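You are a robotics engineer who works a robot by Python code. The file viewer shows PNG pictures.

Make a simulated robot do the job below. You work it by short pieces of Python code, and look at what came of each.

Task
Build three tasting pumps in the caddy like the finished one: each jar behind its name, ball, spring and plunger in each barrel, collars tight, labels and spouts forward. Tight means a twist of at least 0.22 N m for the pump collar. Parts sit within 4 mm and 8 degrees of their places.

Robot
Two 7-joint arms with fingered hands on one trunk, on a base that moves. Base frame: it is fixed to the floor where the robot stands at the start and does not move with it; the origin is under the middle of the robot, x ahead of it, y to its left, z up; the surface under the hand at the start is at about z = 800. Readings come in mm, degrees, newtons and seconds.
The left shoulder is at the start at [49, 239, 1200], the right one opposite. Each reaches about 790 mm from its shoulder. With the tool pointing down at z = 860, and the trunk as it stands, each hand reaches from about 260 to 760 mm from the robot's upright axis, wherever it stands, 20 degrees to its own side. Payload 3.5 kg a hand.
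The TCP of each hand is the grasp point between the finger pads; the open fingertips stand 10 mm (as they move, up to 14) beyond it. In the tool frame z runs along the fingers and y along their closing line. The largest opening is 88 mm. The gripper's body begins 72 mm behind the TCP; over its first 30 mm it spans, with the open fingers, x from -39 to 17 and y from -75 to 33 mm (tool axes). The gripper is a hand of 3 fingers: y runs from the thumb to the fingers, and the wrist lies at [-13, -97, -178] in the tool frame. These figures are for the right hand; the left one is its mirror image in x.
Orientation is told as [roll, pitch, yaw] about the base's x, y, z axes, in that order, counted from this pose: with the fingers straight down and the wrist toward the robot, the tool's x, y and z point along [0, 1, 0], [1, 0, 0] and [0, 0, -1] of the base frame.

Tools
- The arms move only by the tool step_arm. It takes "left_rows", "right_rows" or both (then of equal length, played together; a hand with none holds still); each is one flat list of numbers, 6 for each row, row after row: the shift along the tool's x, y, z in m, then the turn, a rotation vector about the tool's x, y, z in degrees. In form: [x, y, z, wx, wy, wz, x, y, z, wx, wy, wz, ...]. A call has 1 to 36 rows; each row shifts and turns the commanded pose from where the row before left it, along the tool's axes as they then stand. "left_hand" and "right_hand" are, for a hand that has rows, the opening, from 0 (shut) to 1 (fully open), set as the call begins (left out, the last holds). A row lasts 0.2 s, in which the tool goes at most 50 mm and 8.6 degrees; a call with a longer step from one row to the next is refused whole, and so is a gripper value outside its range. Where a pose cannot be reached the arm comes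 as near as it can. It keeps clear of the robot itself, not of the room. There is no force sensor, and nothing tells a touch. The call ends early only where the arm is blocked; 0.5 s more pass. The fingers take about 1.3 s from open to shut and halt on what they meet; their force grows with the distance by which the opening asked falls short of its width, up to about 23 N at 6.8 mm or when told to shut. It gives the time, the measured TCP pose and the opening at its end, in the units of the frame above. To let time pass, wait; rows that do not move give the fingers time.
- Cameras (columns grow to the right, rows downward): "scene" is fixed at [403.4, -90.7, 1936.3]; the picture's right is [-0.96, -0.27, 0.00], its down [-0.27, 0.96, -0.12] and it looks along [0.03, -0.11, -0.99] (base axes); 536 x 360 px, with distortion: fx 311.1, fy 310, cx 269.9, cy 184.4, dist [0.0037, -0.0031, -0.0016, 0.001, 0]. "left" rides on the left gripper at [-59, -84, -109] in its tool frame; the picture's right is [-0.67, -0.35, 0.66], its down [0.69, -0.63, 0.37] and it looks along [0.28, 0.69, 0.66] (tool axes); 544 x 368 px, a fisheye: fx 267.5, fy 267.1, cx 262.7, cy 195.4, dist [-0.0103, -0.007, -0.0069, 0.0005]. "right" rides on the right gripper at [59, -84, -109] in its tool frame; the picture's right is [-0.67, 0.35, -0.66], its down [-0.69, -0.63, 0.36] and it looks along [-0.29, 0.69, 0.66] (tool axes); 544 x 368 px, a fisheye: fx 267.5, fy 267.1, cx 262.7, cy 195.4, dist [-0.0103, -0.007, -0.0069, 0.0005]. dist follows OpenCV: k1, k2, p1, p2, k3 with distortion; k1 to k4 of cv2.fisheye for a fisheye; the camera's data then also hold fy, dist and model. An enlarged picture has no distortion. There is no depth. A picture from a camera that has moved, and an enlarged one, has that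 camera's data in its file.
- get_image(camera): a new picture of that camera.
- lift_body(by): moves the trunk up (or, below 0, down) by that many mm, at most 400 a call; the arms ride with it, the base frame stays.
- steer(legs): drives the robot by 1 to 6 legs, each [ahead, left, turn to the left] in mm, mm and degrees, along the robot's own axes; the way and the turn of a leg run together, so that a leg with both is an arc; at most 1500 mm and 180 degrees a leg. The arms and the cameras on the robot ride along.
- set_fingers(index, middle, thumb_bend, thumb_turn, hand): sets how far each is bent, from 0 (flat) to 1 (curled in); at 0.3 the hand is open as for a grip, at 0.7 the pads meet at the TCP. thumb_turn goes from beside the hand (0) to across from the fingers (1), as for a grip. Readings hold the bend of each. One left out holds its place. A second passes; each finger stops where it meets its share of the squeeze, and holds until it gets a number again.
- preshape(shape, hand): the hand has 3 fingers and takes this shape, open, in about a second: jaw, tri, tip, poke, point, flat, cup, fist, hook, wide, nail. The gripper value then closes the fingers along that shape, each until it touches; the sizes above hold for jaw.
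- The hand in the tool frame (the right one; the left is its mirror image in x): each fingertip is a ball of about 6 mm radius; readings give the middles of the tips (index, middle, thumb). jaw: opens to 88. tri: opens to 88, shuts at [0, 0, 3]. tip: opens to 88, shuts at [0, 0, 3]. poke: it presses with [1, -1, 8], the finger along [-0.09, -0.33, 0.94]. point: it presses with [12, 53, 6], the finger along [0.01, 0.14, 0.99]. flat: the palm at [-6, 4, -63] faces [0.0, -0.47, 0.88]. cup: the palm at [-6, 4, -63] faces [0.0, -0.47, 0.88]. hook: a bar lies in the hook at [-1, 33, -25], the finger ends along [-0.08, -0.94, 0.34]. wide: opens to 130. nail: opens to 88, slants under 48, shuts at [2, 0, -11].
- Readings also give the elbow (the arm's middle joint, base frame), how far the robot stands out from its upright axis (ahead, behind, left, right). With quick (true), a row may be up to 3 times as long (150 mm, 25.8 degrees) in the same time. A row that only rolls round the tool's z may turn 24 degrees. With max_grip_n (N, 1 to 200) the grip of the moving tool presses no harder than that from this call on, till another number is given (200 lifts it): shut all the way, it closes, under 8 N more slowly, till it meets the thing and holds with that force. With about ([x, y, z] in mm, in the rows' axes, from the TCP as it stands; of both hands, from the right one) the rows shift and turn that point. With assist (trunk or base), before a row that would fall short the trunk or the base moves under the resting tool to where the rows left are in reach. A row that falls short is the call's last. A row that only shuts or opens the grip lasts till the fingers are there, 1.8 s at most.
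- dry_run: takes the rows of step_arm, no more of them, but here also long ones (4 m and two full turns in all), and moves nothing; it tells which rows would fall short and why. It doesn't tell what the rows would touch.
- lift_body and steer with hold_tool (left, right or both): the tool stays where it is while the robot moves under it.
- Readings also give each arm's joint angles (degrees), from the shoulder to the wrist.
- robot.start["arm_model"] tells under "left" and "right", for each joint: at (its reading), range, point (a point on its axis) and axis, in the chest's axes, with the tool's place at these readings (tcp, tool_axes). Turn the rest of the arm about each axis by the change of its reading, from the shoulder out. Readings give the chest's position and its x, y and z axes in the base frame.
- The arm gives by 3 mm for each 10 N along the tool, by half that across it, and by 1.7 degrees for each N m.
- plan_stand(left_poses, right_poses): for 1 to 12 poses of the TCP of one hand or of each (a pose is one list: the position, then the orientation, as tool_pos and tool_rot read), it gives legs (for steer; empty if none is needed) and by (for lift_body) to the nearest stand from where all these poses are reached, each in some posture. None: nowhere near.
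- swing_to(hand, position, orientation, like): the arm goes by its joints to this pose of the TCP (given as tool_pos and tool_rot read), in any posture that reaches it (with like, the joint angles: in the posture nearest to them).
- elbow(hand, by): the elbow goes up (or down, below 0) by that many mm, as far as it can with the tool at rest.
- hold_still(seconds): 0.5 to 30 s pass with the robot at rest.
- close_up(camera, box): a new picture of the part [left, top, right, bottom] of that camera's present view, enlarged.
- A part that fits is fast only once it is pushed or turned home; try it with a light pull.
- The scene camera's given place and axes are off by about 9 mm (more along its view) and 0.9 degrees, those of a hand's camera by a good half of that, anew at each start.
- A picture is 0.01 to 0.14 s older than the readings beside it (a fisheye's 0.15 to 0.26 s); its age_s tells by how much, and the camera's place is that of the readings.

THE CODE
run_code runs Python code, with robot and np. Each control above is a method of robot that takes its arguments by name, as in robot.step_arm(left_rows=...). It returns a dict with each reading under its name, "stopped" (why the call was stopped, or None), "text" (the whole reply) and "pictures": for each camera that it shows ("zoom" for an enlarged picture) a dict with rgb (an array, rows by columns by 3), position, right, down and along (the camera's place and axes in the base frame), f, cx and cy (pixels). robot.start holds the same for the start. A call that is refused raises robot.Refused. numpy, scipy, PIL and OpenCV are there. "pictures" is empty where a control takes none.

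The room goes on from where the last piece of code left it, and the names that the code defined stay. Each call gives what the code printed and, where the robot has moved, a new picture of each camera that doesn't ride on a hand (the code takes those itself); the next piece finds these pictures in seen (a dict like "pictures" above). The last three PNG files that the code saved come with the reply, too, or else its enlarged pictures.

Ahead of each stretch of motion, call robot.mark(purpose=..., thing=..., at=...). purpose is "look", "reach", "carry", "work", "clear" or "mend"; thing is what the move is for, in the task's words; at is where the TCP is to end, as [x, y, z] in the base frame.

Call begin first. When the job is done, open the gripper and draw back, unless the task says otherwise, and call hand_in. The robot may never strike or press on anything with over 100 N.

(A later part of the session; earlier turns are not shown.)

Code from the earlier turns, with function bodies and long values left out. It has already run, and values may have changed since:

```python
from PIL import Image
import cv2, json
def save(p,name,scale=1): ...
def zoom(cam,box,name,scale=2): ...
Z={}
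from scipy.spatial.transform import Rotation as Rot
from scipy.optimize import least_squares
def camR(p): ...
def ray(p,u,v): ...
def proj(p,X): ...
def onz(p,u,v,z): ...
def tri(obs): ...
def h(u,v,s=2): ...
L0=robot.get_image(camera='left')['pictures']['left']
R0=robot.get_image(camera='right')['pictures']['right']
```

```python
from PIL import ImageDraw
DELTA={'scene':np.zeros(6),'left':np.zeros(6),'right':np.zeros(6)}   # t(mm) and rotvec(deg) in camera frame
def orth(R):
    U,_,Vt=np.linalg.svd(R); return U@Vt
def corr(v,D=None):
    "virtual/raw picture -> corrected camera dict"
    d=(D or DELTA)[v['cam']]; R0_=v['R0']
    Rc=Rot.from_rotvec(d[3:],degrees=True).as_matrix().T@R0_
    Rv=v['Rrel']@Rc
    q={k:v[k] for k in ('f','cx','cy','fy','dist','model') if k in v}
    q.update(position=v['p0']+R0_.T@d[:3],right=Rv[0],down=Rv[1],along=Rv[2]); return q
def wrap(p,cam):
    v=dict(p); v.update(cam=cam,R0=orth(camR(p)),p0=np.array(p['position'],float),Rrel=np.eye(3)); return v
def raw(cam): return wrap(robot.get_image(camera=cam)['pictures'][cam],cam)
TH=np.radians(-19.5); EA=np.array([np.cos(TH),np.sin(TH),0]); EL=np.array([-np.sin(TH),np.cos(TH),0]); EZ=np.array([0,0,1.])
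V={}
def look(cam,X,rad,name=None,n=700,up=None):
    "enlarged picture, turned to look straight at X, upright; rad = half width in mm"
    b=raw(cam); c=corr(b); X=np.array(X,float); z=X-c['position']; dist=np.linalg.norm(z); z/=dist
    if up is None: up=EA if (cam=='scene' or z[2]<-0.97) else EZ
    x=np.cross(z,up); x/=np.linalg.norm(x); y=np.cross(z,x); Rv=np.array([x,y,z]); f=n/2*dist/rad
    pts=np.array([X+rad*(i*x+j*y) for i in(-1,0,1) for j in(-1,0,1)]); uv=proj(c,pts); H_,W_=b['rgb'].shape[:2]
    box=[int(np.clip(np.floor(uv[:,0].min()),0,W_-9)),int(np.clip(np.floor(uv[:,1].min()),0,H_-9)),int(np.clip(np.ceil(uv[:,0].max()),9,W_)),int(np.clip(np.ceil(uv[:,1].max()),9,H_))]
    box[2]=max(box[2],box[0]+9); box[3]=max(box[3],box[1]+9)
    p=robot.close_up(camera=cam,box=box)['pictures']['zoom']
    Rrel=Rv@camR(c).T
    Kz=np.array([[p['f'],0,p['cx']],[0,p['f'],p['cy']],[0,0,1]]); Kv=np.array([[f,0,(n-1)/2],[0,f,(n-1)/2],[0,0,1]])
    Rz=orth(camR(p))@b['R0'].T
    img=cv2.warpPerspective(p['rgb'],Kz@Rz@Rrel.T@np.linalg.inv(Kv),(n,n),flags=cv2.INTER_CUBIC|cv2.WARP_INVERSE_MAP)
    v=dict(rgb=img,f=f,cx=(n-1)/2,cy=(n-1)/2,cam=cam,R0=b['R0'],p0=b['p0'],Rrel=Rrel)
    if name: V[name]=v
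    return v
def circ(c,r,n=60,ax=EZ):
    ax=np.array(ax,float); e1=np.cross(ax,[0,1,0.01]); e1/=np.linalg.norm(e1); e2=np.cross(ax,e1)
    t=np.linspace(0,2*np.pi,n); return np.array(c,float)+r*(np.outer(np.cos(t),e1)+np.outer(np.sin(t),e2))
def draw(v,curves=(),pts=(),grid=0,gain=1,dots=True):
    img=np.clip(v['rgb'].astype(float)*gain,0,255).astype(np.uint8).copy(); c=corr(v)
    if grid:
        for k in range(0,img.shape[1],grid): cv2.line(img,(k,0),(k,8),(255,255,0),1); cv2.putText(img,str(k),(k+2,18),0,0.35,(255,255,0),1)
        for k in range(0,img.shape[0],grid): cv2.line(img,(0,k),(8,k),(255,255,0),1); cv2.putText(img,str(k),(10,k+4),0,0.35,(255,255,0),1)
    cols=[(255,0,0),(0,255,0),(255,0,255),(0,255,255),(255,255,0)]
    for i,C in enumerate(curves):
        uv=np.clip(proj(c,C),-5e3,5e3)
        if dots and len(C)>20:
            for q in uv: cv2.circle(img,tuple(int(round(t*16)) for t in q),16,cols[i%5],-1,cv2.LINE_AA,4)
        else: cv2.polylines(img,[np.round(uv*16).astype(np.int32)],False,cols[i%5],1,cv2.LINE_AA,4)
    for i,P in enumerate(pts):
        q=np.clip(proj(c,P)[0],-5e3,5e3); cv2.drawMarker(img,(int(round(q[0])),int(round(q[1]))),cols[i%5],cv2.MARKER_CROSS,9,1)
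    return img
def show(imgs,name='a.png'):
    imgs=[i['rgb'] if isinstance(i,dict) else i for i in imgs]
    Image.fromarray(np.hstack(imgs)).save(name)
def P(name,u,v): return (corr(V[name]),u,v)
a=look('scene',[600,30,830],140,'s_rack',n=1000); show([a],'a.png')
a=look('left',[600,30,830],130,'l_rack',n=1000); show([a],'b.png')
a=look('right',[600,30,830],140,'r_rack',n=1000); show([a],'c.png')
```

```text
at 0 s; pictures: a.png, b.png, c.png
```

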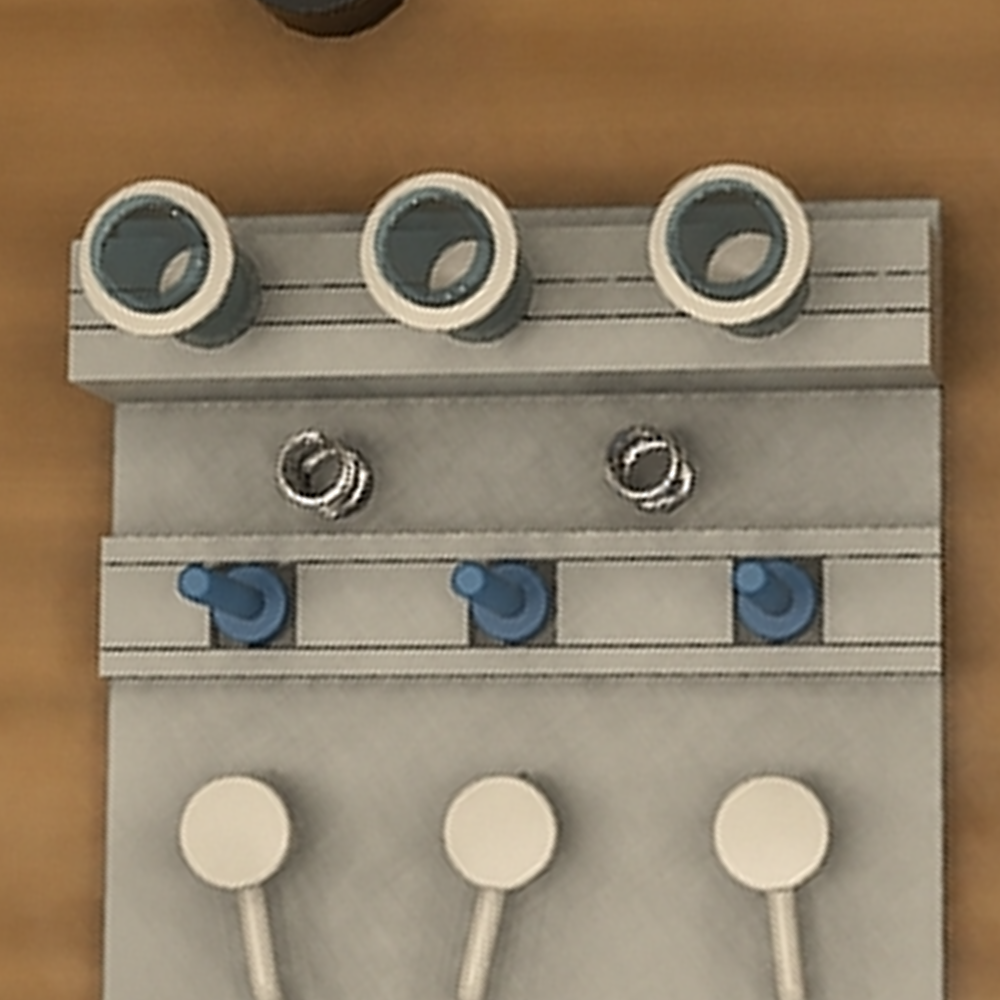

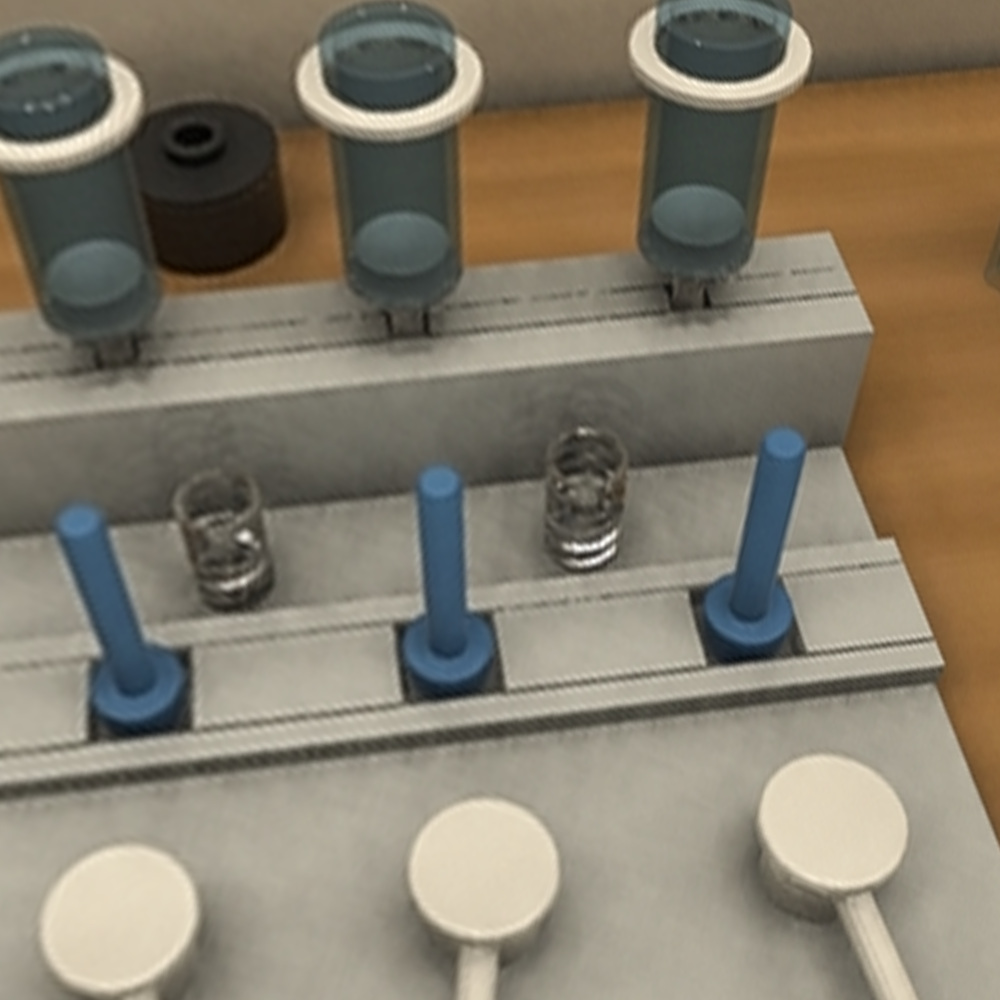

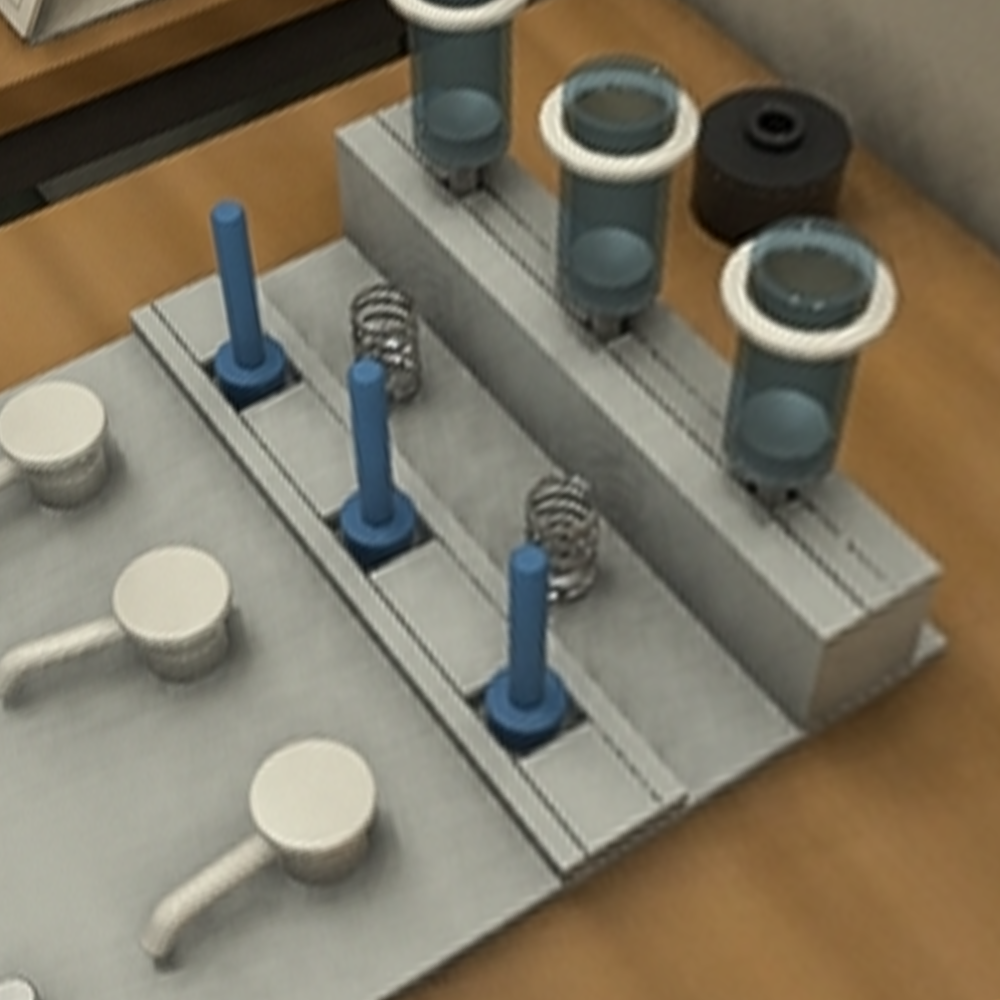

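```python
OBS=[]
def obs(view,**k):
    for n,(u,v) in k.items(): OBS.append((view,n,u,v))
obs('s_rack',h1=(772,832),h2=(500,832),h3=(235,831),p1=(751,577),p2=(467,579),p3=(194,581),brFR=(930,371),brBR=(928,217),brFL=(68,380),prFR=(940,673),prBR=(940,526),prFL=(99,677))
obs('l_rack',h1=(832,823),h2=(484,870),h3=(120,919),p1=(785,443),p2=(438,481),p3=(80,521),brFR=(873,329),brBR=(830,233),prFR=(943,663),prBR=(892,538))
obs('r_rack',h1=(313,794),h2=(172,595),h3=(52,422),p1=(528,556),p2=(366,370),p3=(227,211),brFR=(824,639),brBR=(942,571),brFL=(335,131),prFR=(565,872),prBR=(688,797),prFL=(131,314))
show([look('scene',[410,95,810],140,'s_front',n=800),look('left',[410,100,810],130,'l_front',n=800,up=EA)],'a.png')
show([look('scene',[385,-200,830],130,'s_cad',n=800),look('right',[385,-200,830],130,'r_cad',n=800,up=EA)],'b.png')
show([look('scene',[400,-470,850],130,'s_fin',n=800),look('right',[440,-470,880],110,'r_fin',n=800)],'c.png')
```

```text
at 0 s; pictures: a.png, b.png, c.png
```

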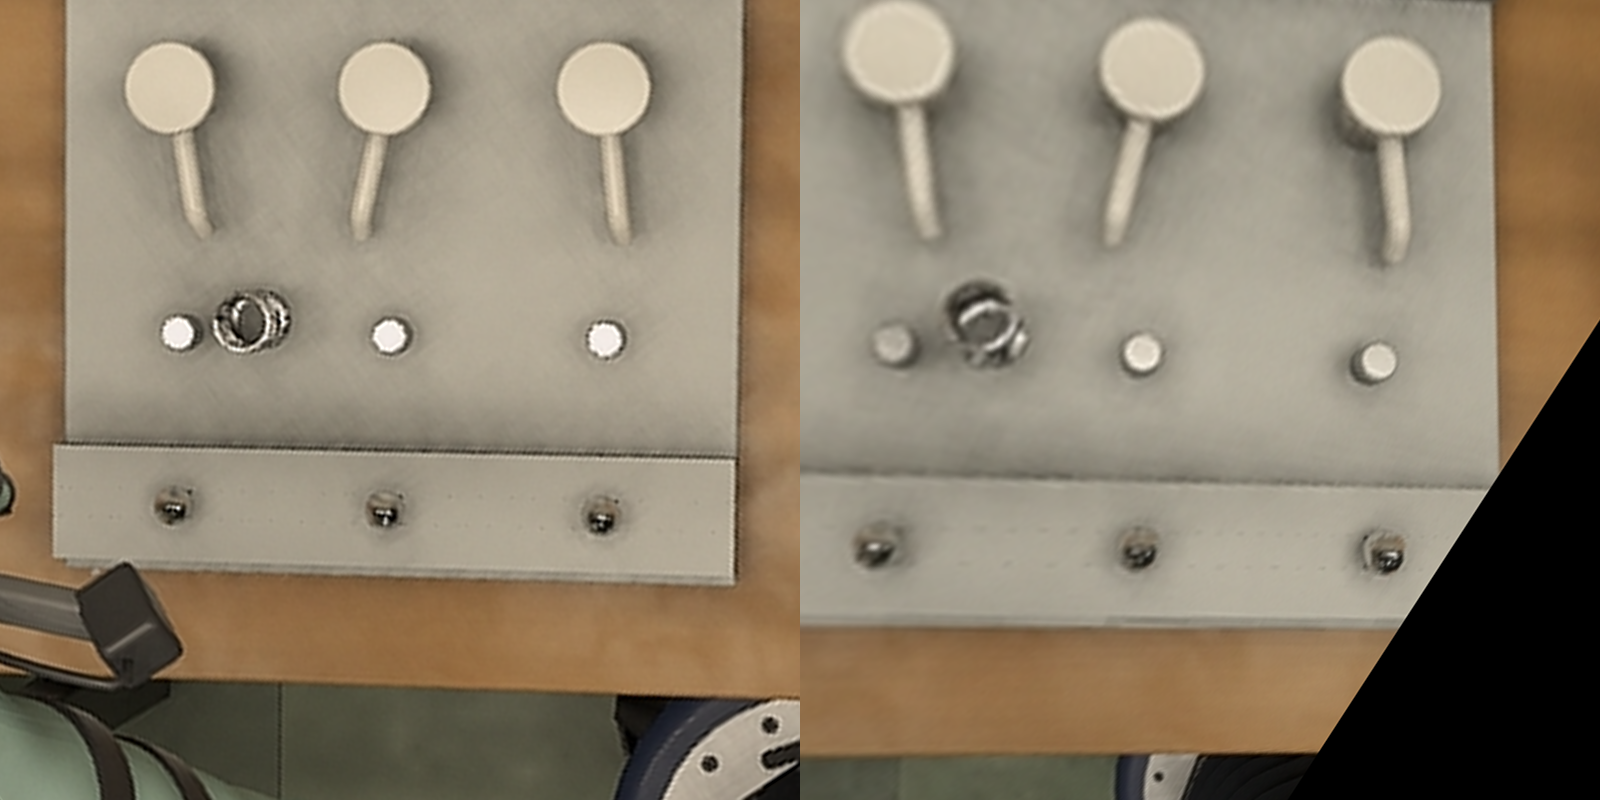

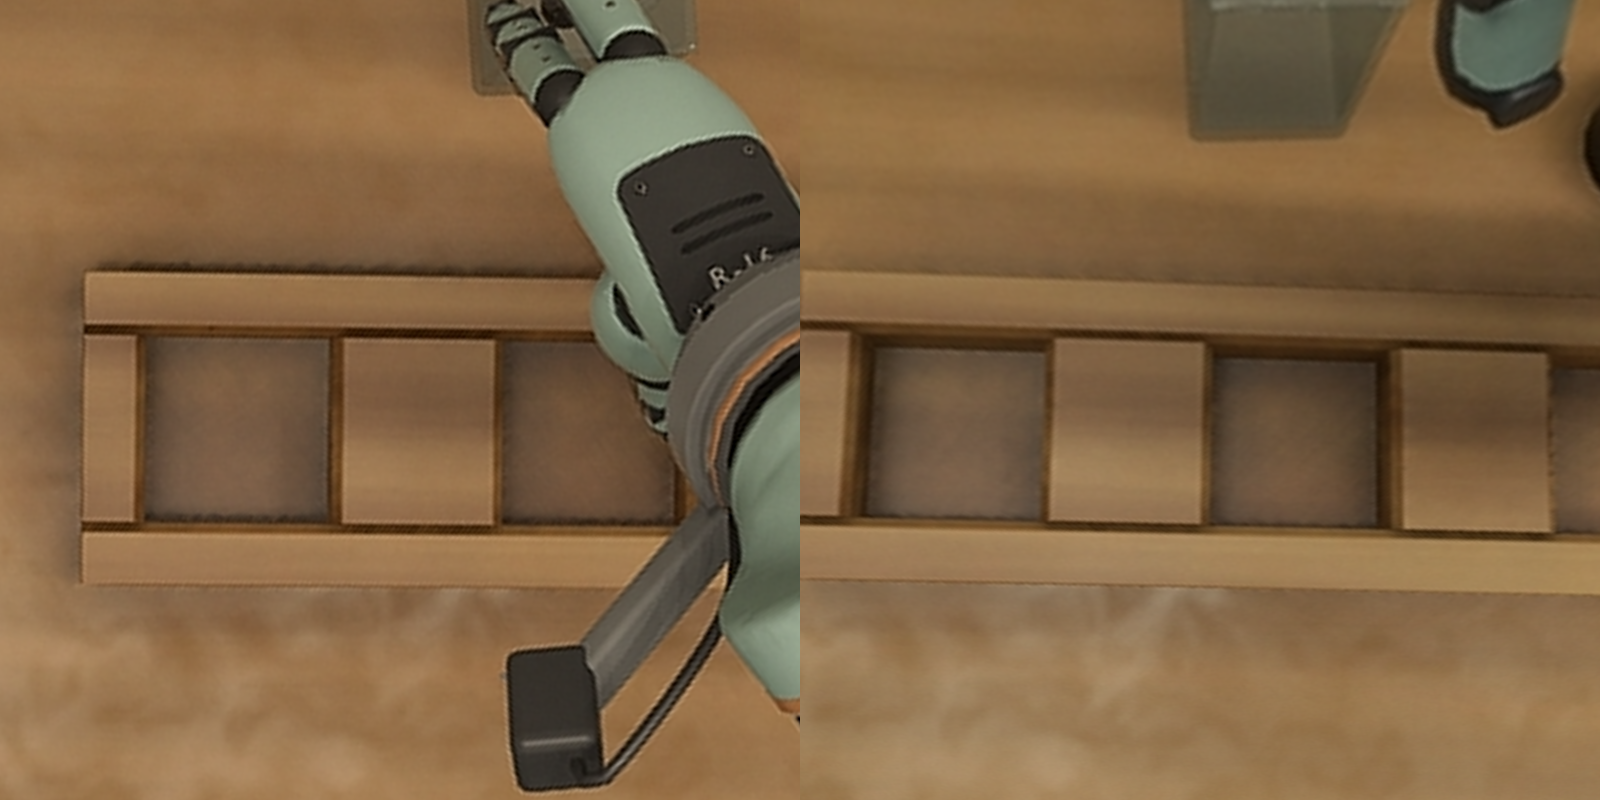

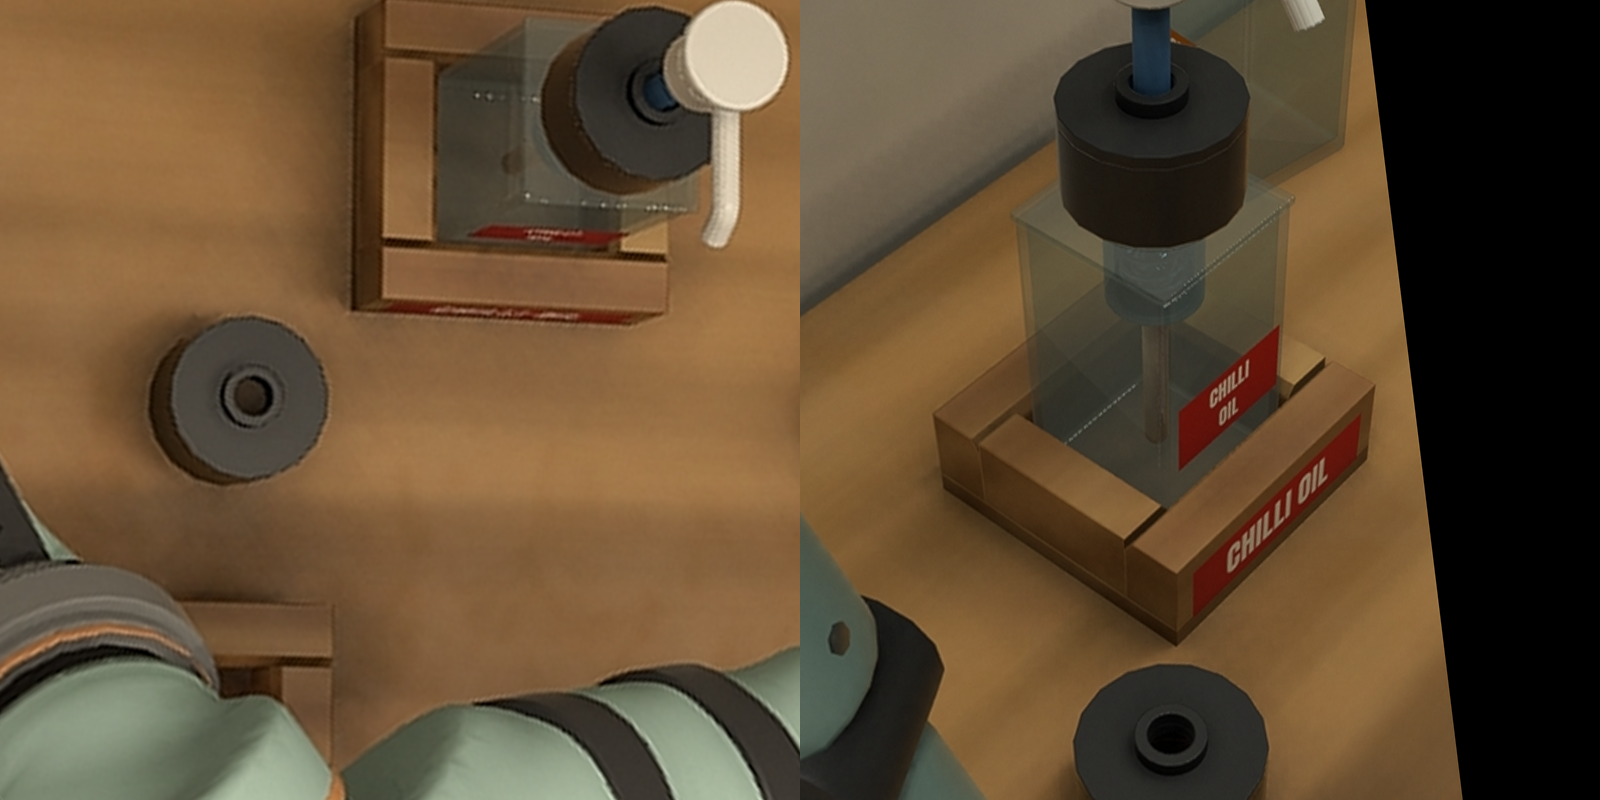

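```python
obs('s_front',g1=(603,340),g2=(389,336),g3=(177,333)); obs('l_front',g1=(577,360),g2=(341,353),g3=(94,343))
obs('s_cad',d1BL=(344,338),d1BR=(496,340),d1FL=(342,523),d1FR=(494,525),cBL=(86,271),cFL=(82,583))
obs('r_cad',d1BL=(254,338),d1BR=(403,343),d1FL=(248,520),d1FR=(400,524))
V['r4']=wrap(Z['r4'],'right'); V['r3']=wrap(Z['r3'],'right'); V['s3']=wrap(Z['s3'],'scene'); V['s1']=wrap(Z['s1'],'scene')
obs('r4',cBL=h(709,15),cFL=h(488,91),cBR=h(963,437),cFR=h(821,625))
obs('s_fin',fFL=(382,302),fFR=(666,313),fFLb=(352,309),colA=(253,396),cBR=(333,605),fhead=(737,56))
obs('r_fin',fFL=(378,572),fFR=(575,386),fFLb=(377,645),colA=(371,733))
obs('r3',fhead=h(861,633))
obs('l_rack',colC=(194,135)); obs('r_rack',colC=(776,122)); obs('s1',colC=h(175,186))
LEVEL=[['h1','h2','h3'],['p1','p2','p3'],['brFR','brBR','brFL'],['prFR','prBR','prFL'],['g1','g2','g3'],['d1BL','d1BR','d1FL','d1FR','cBL','cFL','cBR','cFR','fFL','fFR'],['colA','colC']]
ZFIX={'fFLb':(800,3.)}
PT={}; EXTRA=[]
def BA(verbose=True):
    names=sorted({o[1] for o in OBS}); names=[n for n in names if sum(o[1]==n for o in OBS)>=2 or any(n in g for g in LEVEL)]
    ob=[o for o in OBS if o[1] in names]
    for n in names:
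        if n not in PT:
            l=[P(o[0],o[2],o[3]) for o in ob if o[1]==n]; PT[n]=tri(l)[0] if len(l)>1 else onz(*l[0],830)
    cams=['scene','left','right']; x0=np.r_[np.concatenate([DELTA[c] for c in cams]),np.concatenate([PT[n] for n in names])]
    idx={n:i for i,n in enumerate(names)}; views=sorted({o[0] for o in ob})
    byv={v:[o for o in ob if o[0]==v] for v in views}
    def res(x,rep=False):
        D={c:x[6*i:6*i+6] for i,c in enumerate(cams)}; X=x[18:].reshape(-1,3); r=[]
        for v in views:
            c=corr(V[v],D); Q=X[[idx[o[1]] for o in byv[v]]]; uv=np.array([o[2:] for o in byv[v]])
            e=(proj(c,Q)-uv)*np.linalg.norm(Q-c['position'],axis=1)[:,None]/c['f']
            if rep: print(v,' '.join('%s:%.1f'%(o[1],np.linalg.norm(q)) for o,q in zip(byv[v],e)))
            r+=list(e.ravel()/0.4)
        for c in cams:
            s=(6,0.6) if c=='scene' else (3.3,0.35); r+=list(D[c][:3]/s[0])+list(D[c][3:]/s[1])
        for g in LEVEL:
            z=np.array([X[idx[n],2] for n in g if n in idx]); r+=list((z-z.mean())/0.3)
        for n,(z,s) in ZFIX.items(): r.append((X[idx[n],2]-z)/s)
        for fn in EXTRA: r+=list(fn(D,{n:X[idx[n]] for n in names}))
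        return np.array(r)
    s=least_squares(res,x0,loss='soft_l1',f_scale=2.)
    for i,c in enumerate(cams): DELTA[c]=s.x[6*i:6*i+6]
    for n in names: PT[n]=s.x[18:].reshape(-1,3)[idx[n]]
    sd=np.sqrt(np.diag(np.linalg.pinv(s.jac.T@s.jac)))
    if verbose: res(s.x,True)
    for i,c in enumerate(cams): print(c,np.round(DELTA[c],2).tolist(),'sd',np.round(sd[6*i:6*i+6],2).tolist())
BA()
def T(X): X=np.array(X,float); return np.array([X@EA,X@EL,X[2]])
def B(a,l,z): return a*EA+l*EL+z*EZ
for n in PT: print(n,PT[n],T(PT[n]))
```

```text
l_front g1:0.2 g2:0.3 g3:0.1
l_rack h1:0.4 h2:0.1 h3:0.1 p1:0.2 p2:0.0 p3:0.2 brFR:0.5 brBR:0.3 prFR:0.4 prBR:0.2 colC:0.1
r3 fhead:0.0
r4 cBL:0.1 cFL:0.3 cBR:0.2 cFR:0.0
r_cad d1BL:0.2 d1BR:0.3 d1FL:0.0 d1FR:0.1
r_fin fFL:0.6 fFR:0.3 fFLb:0.2 colA:0.2
r_rack h1:0.4 h2:0.0 h3:0.2 p1:0.4 p2:0.3 p3:0.3 brFR:0.4 brBR:0.5 brFL:0.1 prFR:0.3 prBR:0.8 prFL:0.4 colC:0.3
s1 colC:0.3
s_cad d1BL:0.2 d1BR:0.3 d1FL:0.0 d1FR:0.1 cBL:0.1 cFL:0.6
s_fin fFL:0.5 fFR:0.2 fFLb:0.2 colA:0.2 cBR:0.4 fhead:0.0
s_front g1:0.2 g2:0.3 g3:0.1
s_rack h1:0.3 h2:0.2 h3:0.3 p1:0.3 p2:0.2 p3:0.2 brFR:1.3 brBR:0.7 brFL:0.1 prFR:0.6 prBR:0.4 prFL:0.4
scene [-1.16, 4.64, 6.06, -1.08, -0.34, 0.36] sd [3.76, 4.69, 5.68, 0.26, 0.21, 0.24]
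left [0.99, -1.26, 5.48, 0.03, -0.38, 0.06] sd [2.42, 2.68, 3.0, 0.23, 0.21, 0.22]
right [3.13, 0.81, -10.47, -0.1, -0.23, -0.35] sd [2.61, 2.37, 3.04, 0.2, 0.2, 0.18]
brBR [626.7 -84.7 853.1] [619.1 129.4 853.1]
brFL [673.3 154.4 853.3] [583.2 370.3 853.3]
brFR [588.9 -70.4 853.5] [578.7 130.2 853.5]
cBL [458.7 -92.3 836.6] [463.2  66.1 836.6]
cBR [ 344.3 -400.3  836.5] [ 458.2 -262.4  836.5]
cFL [365.1 -57.8 836.5] [363.5  67.4 836.5]
cFR [ 251.6 -366.4  836.5] [ 359.5 -261.3  836.5]
colA [ 415.6 -397.3  837.9] [ 524.4 -235.8  837.9]
colC [776.3  48.6 837.9] [715.5 305.  837.9]
d1BL [ 410.9 -162.3  836.6] [441.5 -15.9 836.6]
d1BR [ 393.8 -208.1  836.5] [440.7 -64.7 836.5]
d1FL [ 355.3 -141.9  836.5] [382.3 -15.1 836.5]
d1FR [ 338.1 -187.5  836.5] [381.3 -63.9 836.5]
fFL [ 431.7 -449.5  836.6] [ 557.  -279.6  836.6]
fFLb [ 433.  -450.7  799.6] [ 558.7 -280.3  799.6]
fFR [ 398.  -542.2  836.5] [ 556.1 -378.3  836.5]
fhead [ 461.3 -513.7 1015.3] [ 606.3 -330.3 1015.3]
g1 [408.4  45.4 819.4] [369.9 179.1 819.4]
g2 [434.5 115.5 819.3] [371.  253.9 819.3]
g3 [460.8 185.8 819.3] [372.3 329.  819.3]
h1 [488.   15.  833.1] [455.  177.1 833.1]
h2 [514.1  85.4 833.1] [456.1 252.1 833.1]
h3 [540.6 155.9 833.2] [457.5 327.4 833.2]
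p1 [548.6  -7.6 883.2] [519.7 176.  883.2]
p2 [575.1  62.9 883.1] [521.2 251.3 883.1]
p3 [601.2 132.9 883.2] [522.4 325.9 883.2]
prBR [552.2 -57.  815.2] [539.5 130.6 815.2]
prFL [598.5 182.4 815.3] [503.3 371.7 815.3]
prFR [514.8 -42.9 815.4] [499.6 131.4 815.4]
at 0 s; pictures: none, as the robot has not moved
```

```python
R_REF=np.array([[0,1,0],[1,0,0],[0,0,-1.]]).T
def toolR(rpy): return Rot.from_euler('xyz',rpy,degrees=True).as_matrix()@R_REF
def rpy(R): return Rot.from_matrix(R@R_REF.T).as_euler('xyz',degrees=True)
ST=dict(robot.start)
def pose(hand): return np.array(ST[hand+'_tool_pos'],float),toolR(ST[hand+'_tool_rot'])
def tips(hand):
    p,R=pose(hand); return [p+R@np.array(t) for t in ST[hand+'_fingertips']]
def ball(v,c,r):
    d=np.array(c)-corr(v)['position']; return circ(c,r,30,d/np.linalg.norm(d))
ims=[]
for hd in ['left','right']:
    t=tips(hd)
    for X in [(t[0]+t[1])/2,t[2]]:
        v=look(hd,X,25,n=400); ims.append(draw(v,[ball(v,q,6) for q in t],t,gain=1.8))
show(ims,'a.png')
ims=[]
for hd in ['left','right']:
    t=tips(hd); v=look('scene',pose(hd)[0],90,n=700); ims.append(draw(v,[ball(v,q,6) for q in t],t,gain=1.5))
show(ims,'b.png')
show([look('scene',[590,-150,880],70,'s_soy',n=800),look('right',[590,-150,880],90,'r_soy',n=800)],'c.png')
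```

```text
at 0 s; pictures: a.png, b.png, c.png
```

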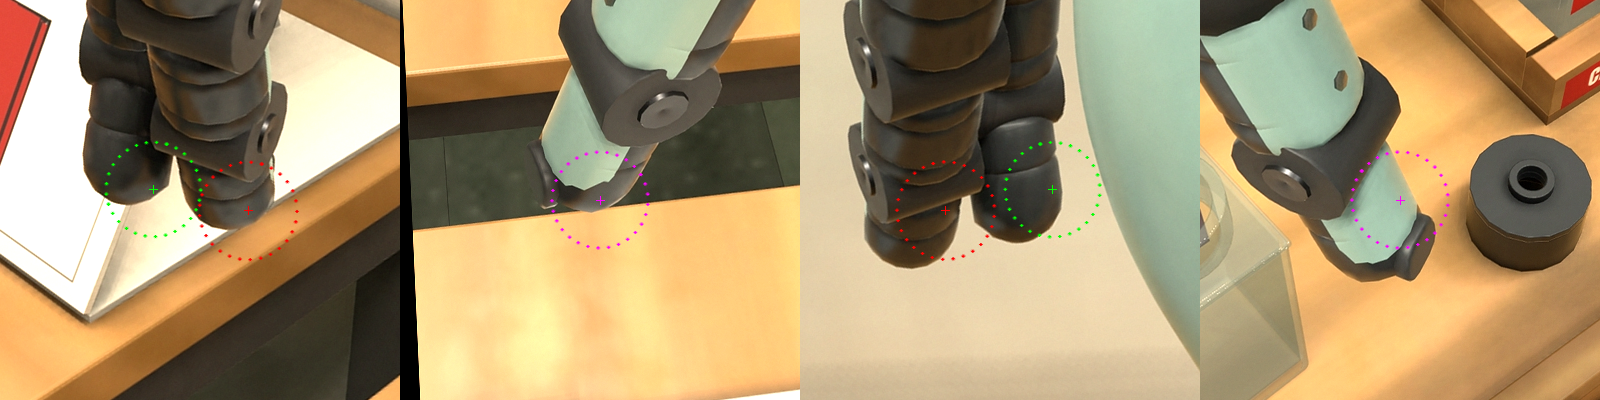

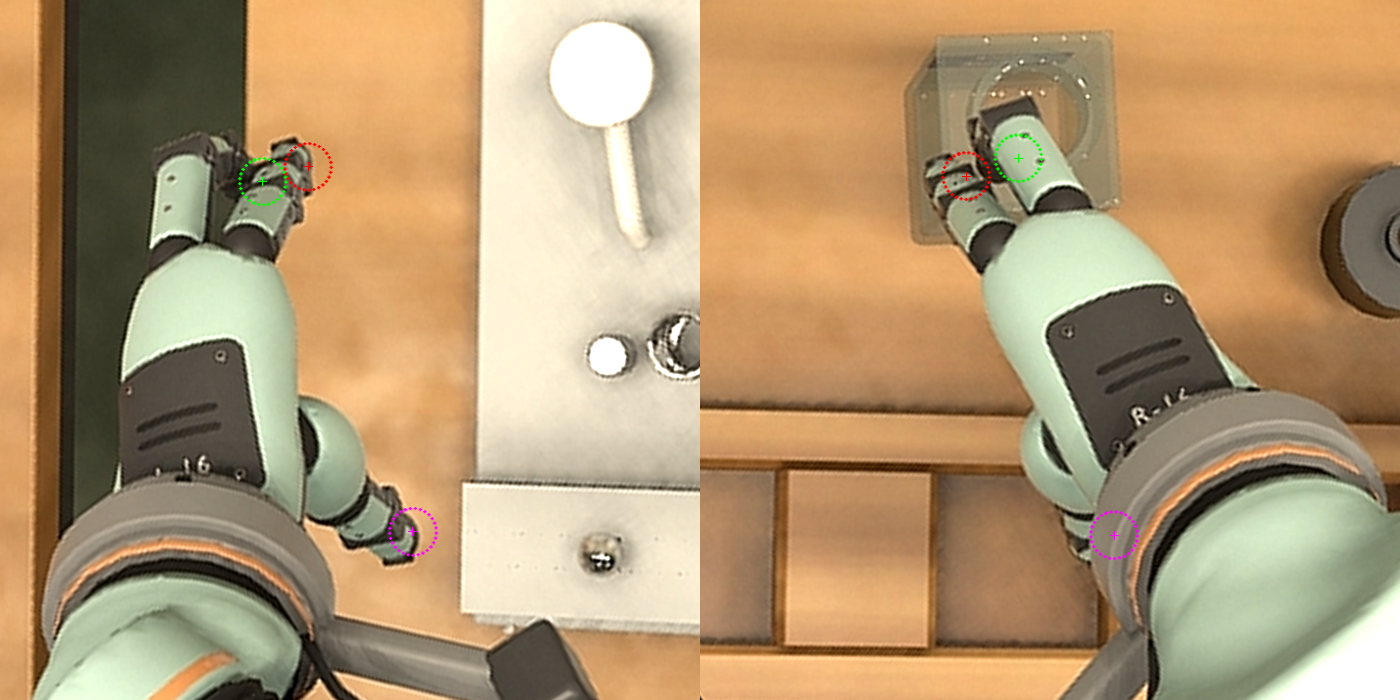

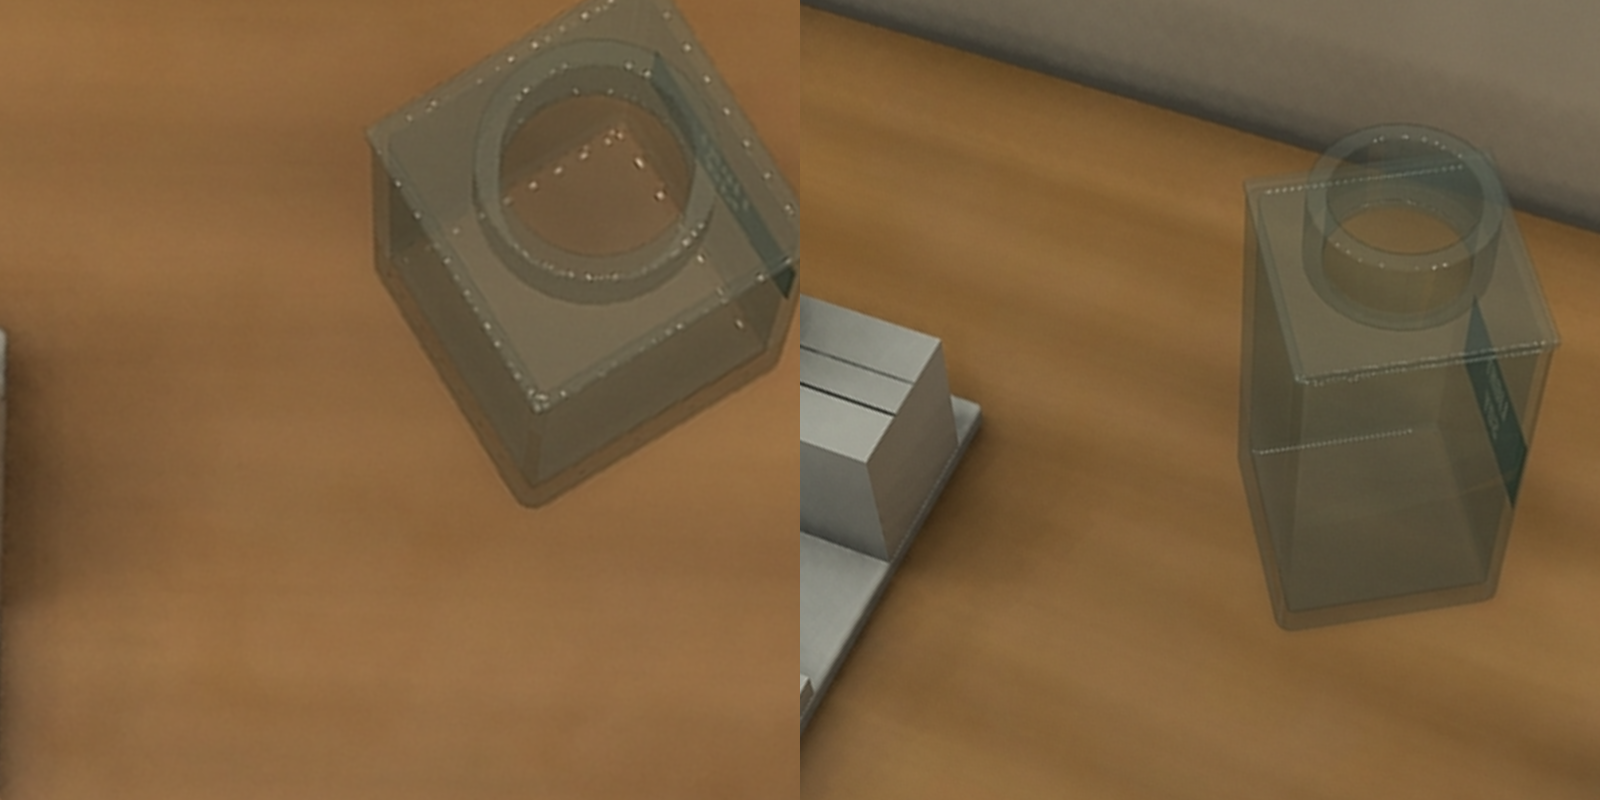

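```python
TH=np.radians(-20.3); EA=np.array([np.cos(TH),np.sin(TH),0]); EL=np.array([-np.sin(TH),np.cos(TH),0])
for hd in ['left','right']:
    t=tips(hd); look(hd,(t[0]+t[1])/2,25,hd+'_f',n=400); look(hd,t[2],25,hd+'_t',n=400)
TL=tips('left'); TR=tips('right')
ANCH=[('left_f',TL[0],228,186,1.),('left_f',TL[1],126,162,1.),('right_f',TR[0],111,224,1.),('right_f',TR[1],217,198,1.),('left_t',TL[2],190,168,1.5),('right_t',TR[2],178,238,1.5)]
def anch(D,X):
    r=[]
    for v,Q,u,w,s in ANCH:
        c=corr(V[v],D); r+=list((proj(c,Q)[0]-[u,w])*np.linalg.norm(Q-c['position'])/c['f']/s)
    return r
EXTRA[:]=[anch]; ZFIX['fFLb']=(800,10.)
BA(False); print(np.array(anch(DELTA,None)))
for n in ['h1','h3','cFL','cFR','fFLb','fhead']: print(n,PT[n],T(PT[n]))
ims=[]
for hd in ['left','right']:
    t=tips(hd)
    for k in ['_f','_t']: v=V[hd+k]; ims.append(draw(v,[ball(v,q,6) for q in t],t,gain=1.8))
show(ims,'a.png')
ims=[]
for hd in ['left','right']:
    t=tips(hd); v=look('scene',pose(hd)[0],75,n=700); ims.append(draw(v,[ball(v,q,6) for q in t],t,gain=1.5))
show(ims,'b.png')
```

```text
scene [-1.65, 2.95, 3.31, -0.88, -0.28, 0.21] sd [3.29, 4.15, 3.29, 0.22, 0.2, 0.16]
left [4.72, -2.63, 5.9, 0.01, -0.35, -0.13] sd [0.87, 0.89, 2.09, 0.21, 0.2, 0.16]
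right [6.5, 4.16, -8.29, -0.08, -0.28, -0.51] sd [0.87, 0.8, 1.7, 0.18, 0.18, 0.11]
[-0.5  0.2  0.6  0.6 -0.2 -0.5  0.2  0.1 -0.2 -0.   0.2 -0.6]
h1 [488.6  10.7 830. ] [454.6 179.5 830. ]
h3 [541.1 152.3 830. ] [454.6 330.6 830. ]
cFL [365.2 -62.9 833.6] [364.4  67.7 833.6]
cFR [ 251.8 -373.7  833.7] [ 365.8 -263.1  833.7]
fFLb [ 434.6 -458.4  796.3] [ 566.6 -279.1  796.3]
fhead [ 463.2 -520.8 1014. ] [ 615.1 -327.7 1014. ]
at 0 s; pictures: a.png, b.png
```

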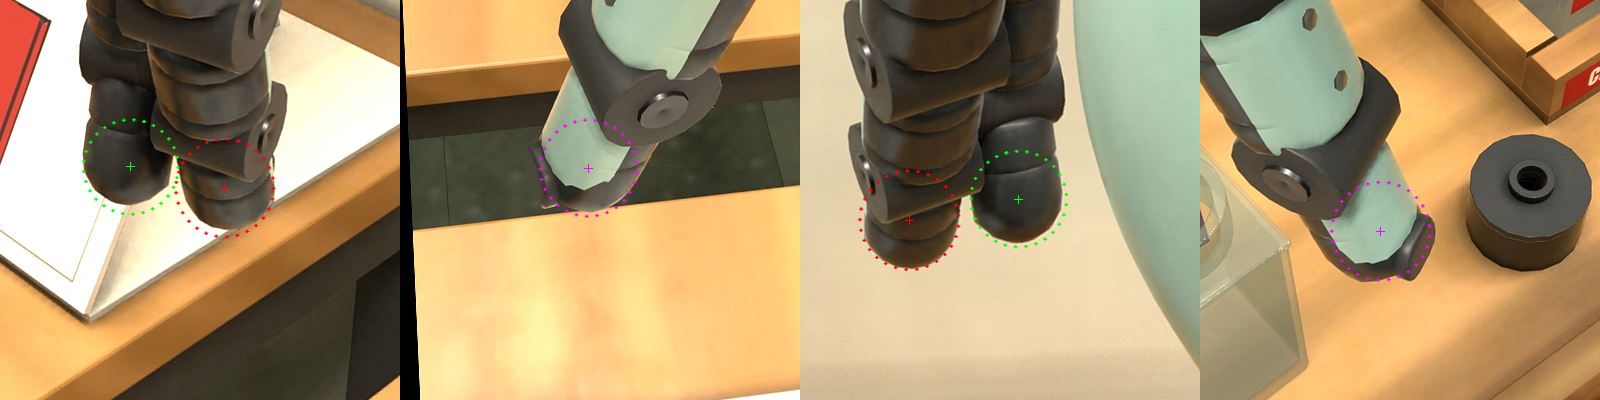

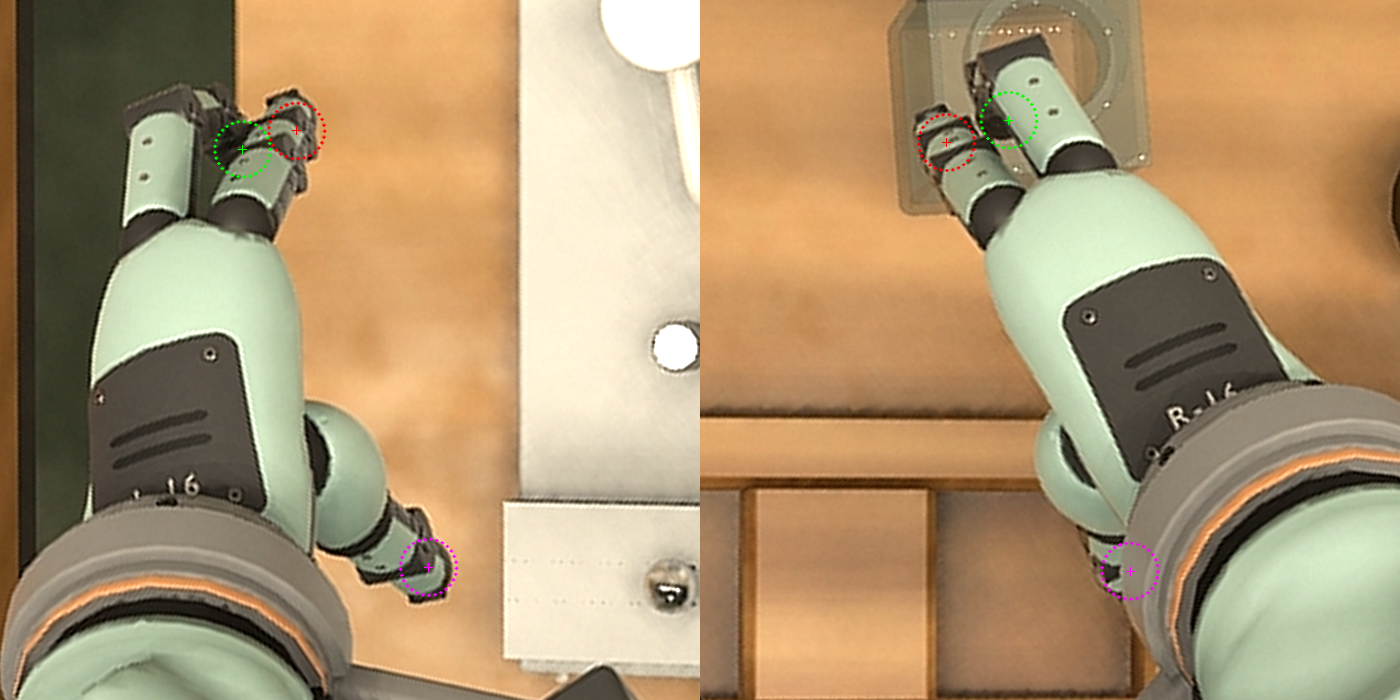

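```python
import inspect
def BA(verbose=True):
    names=sorted({o[1] for o in OBS}); names=[n for n in names if sum(o[1]==n for o in OBS)>=2 or any(n in g for g in LEVEL)]
    ob=[o for o in OBS if o[1] in names]
    for n in names:
        if n not in PT:
            l=[P(o[0],o[2],o[3]) for o in ob if o[1]==n]; PT[n]=tri(l)[0] if len(l)>1 else onz(*l[0],830)
    cams=list(DELTA); k0=6*len(cams); x0=np.r_[np.concatenate([DELTA[c] for c in cams]),np.concatenate([PT[n] for n in names])]
    idx={n:i for i,n in enumerate(names)}; views=sorted({o[0] for o in ob})
    byv={v:[o for o in ob if o[0]==v] for v in views}
    def res(x,rep=False):
        D={c:x[6*i:6*i+6] for i,c in enumerate(cams)}; X=x[k0:].reshape(-1,3); r=[]
        for v in views:
            c=corr(V[v],D); Q=X[[idx[o[1]] for o in byv[v]]]; uv=np.array([o[2:] for o in byv[v]])
            e=(proj(c,Q)-uv)*np.linalg.norm(Q-c['position'],axis=1)[:,None]/c['f']
            if rep and (rep is True or np.abs(e).max()>rep): print(v,' '.join('%s:%.1f'%(o[1],np.linalg.norm(q)) for o,q in zip(byv[v],e)))
            r+=list(e.ravel()/0.4)
        for c in cams: r+=list(D[c]/PRIOR[c])
        for g in LEVEL:
            z=np.array([X[idx[n],2] for n in g if n in idx]); r+=list((z-z.mean())/0.3)
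        for n,(z,s) in ZFIX.items(): r.append((X[idx[n],2]-z)/s)
        for fn in EXTRA: r+=list(fn(D,{n:X[idx[n]] for n in names}))
        return np.array(r)
    s=least_squares(res,x0,loss='soft_l1',f_scale=2.)
    for i,c in enumerate(cams): DELTA[c]=s.x[6*i:6*i+6]
    for n in names: PT[n]=s.x[k0:].reshape(-1,3)[idx[n]]
    sd=np.sqrt(np.diag(np.linalg.pinv(s.jac.T@s.jac)))
    if verbose: res(s.x,verbose)
    for i,c in enumerate(cams): print(c,np.round(DELTA[c],2).tolist(),'sd',np.round(sd[6*i:6*i+6],2).tolist())
PRIOR={'scene':np.array([9,9,12,.9,.9,.9]),'left':np.array([5,5,7,.5,.5,.5]),'right':np.array([5,5,7,.5,.5,.5])}
BA(False)
def TT(*o):
    X,e=tri([P(*q) for q in o]); print(T(X),'err',e); return X
TT(('s_soy',367,132),('r_soy',445,184)); TT(('s_soy',540,410),('r_soy',497,379)); TT(('s_soy',596,160),('r_soy',605,195))
print(T(onz(*P('r_soy',759,344),896)),T(onz(*P('r_soy',484,633),796)),T(onz(*P('r_soy',698,598),796)))
show([look('scene',B(620,10,870),70,'s_soy2',n=700),look('right',B(620,10,870),80,'r_soy2',n=700)],'a.png')
show([look('scene',B(560,-110,870),70,'s_vin',n=700),look('right',B(560,-110,870),80,'r_vin',n=700)],'b.png')
show([look('scene',B(730,-450,870),70,'s_ses',n=700),look('right',B(615,-328,920),120,'r_fin2',n=700)],'c.png')
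```

```text
scene [-1.54, 2.87, 3.42, -0.88, -0.29, 0.18] sd [3.95, 5.0, 3.86, 0.27, 0.24, 0.19]
left [4.93, -2.71, 5.71, -0.02, -0.39, -0.14] sd [0.93, 1.0, 2.34, 0.25, 0.23, 0.18]
right [6.61, 4.21, -8.26, -0.06, -0.29, -0.53] sd [0.96, 0.88, 1.86, 0.21, 0.22, 0.12]
[650.7  66.1 904.1] err [0.3 0.3]
[602.1  35.6 904.9] err [0.3 0.3]
[641.5  26.9 925.6] err [0.6 0.6]
[639.3 -12.6 896. ] [604.   34.7 796. ] [634.4 -13.  796. ]
at 0 s; pictures: a.png, b.png, c.png
```

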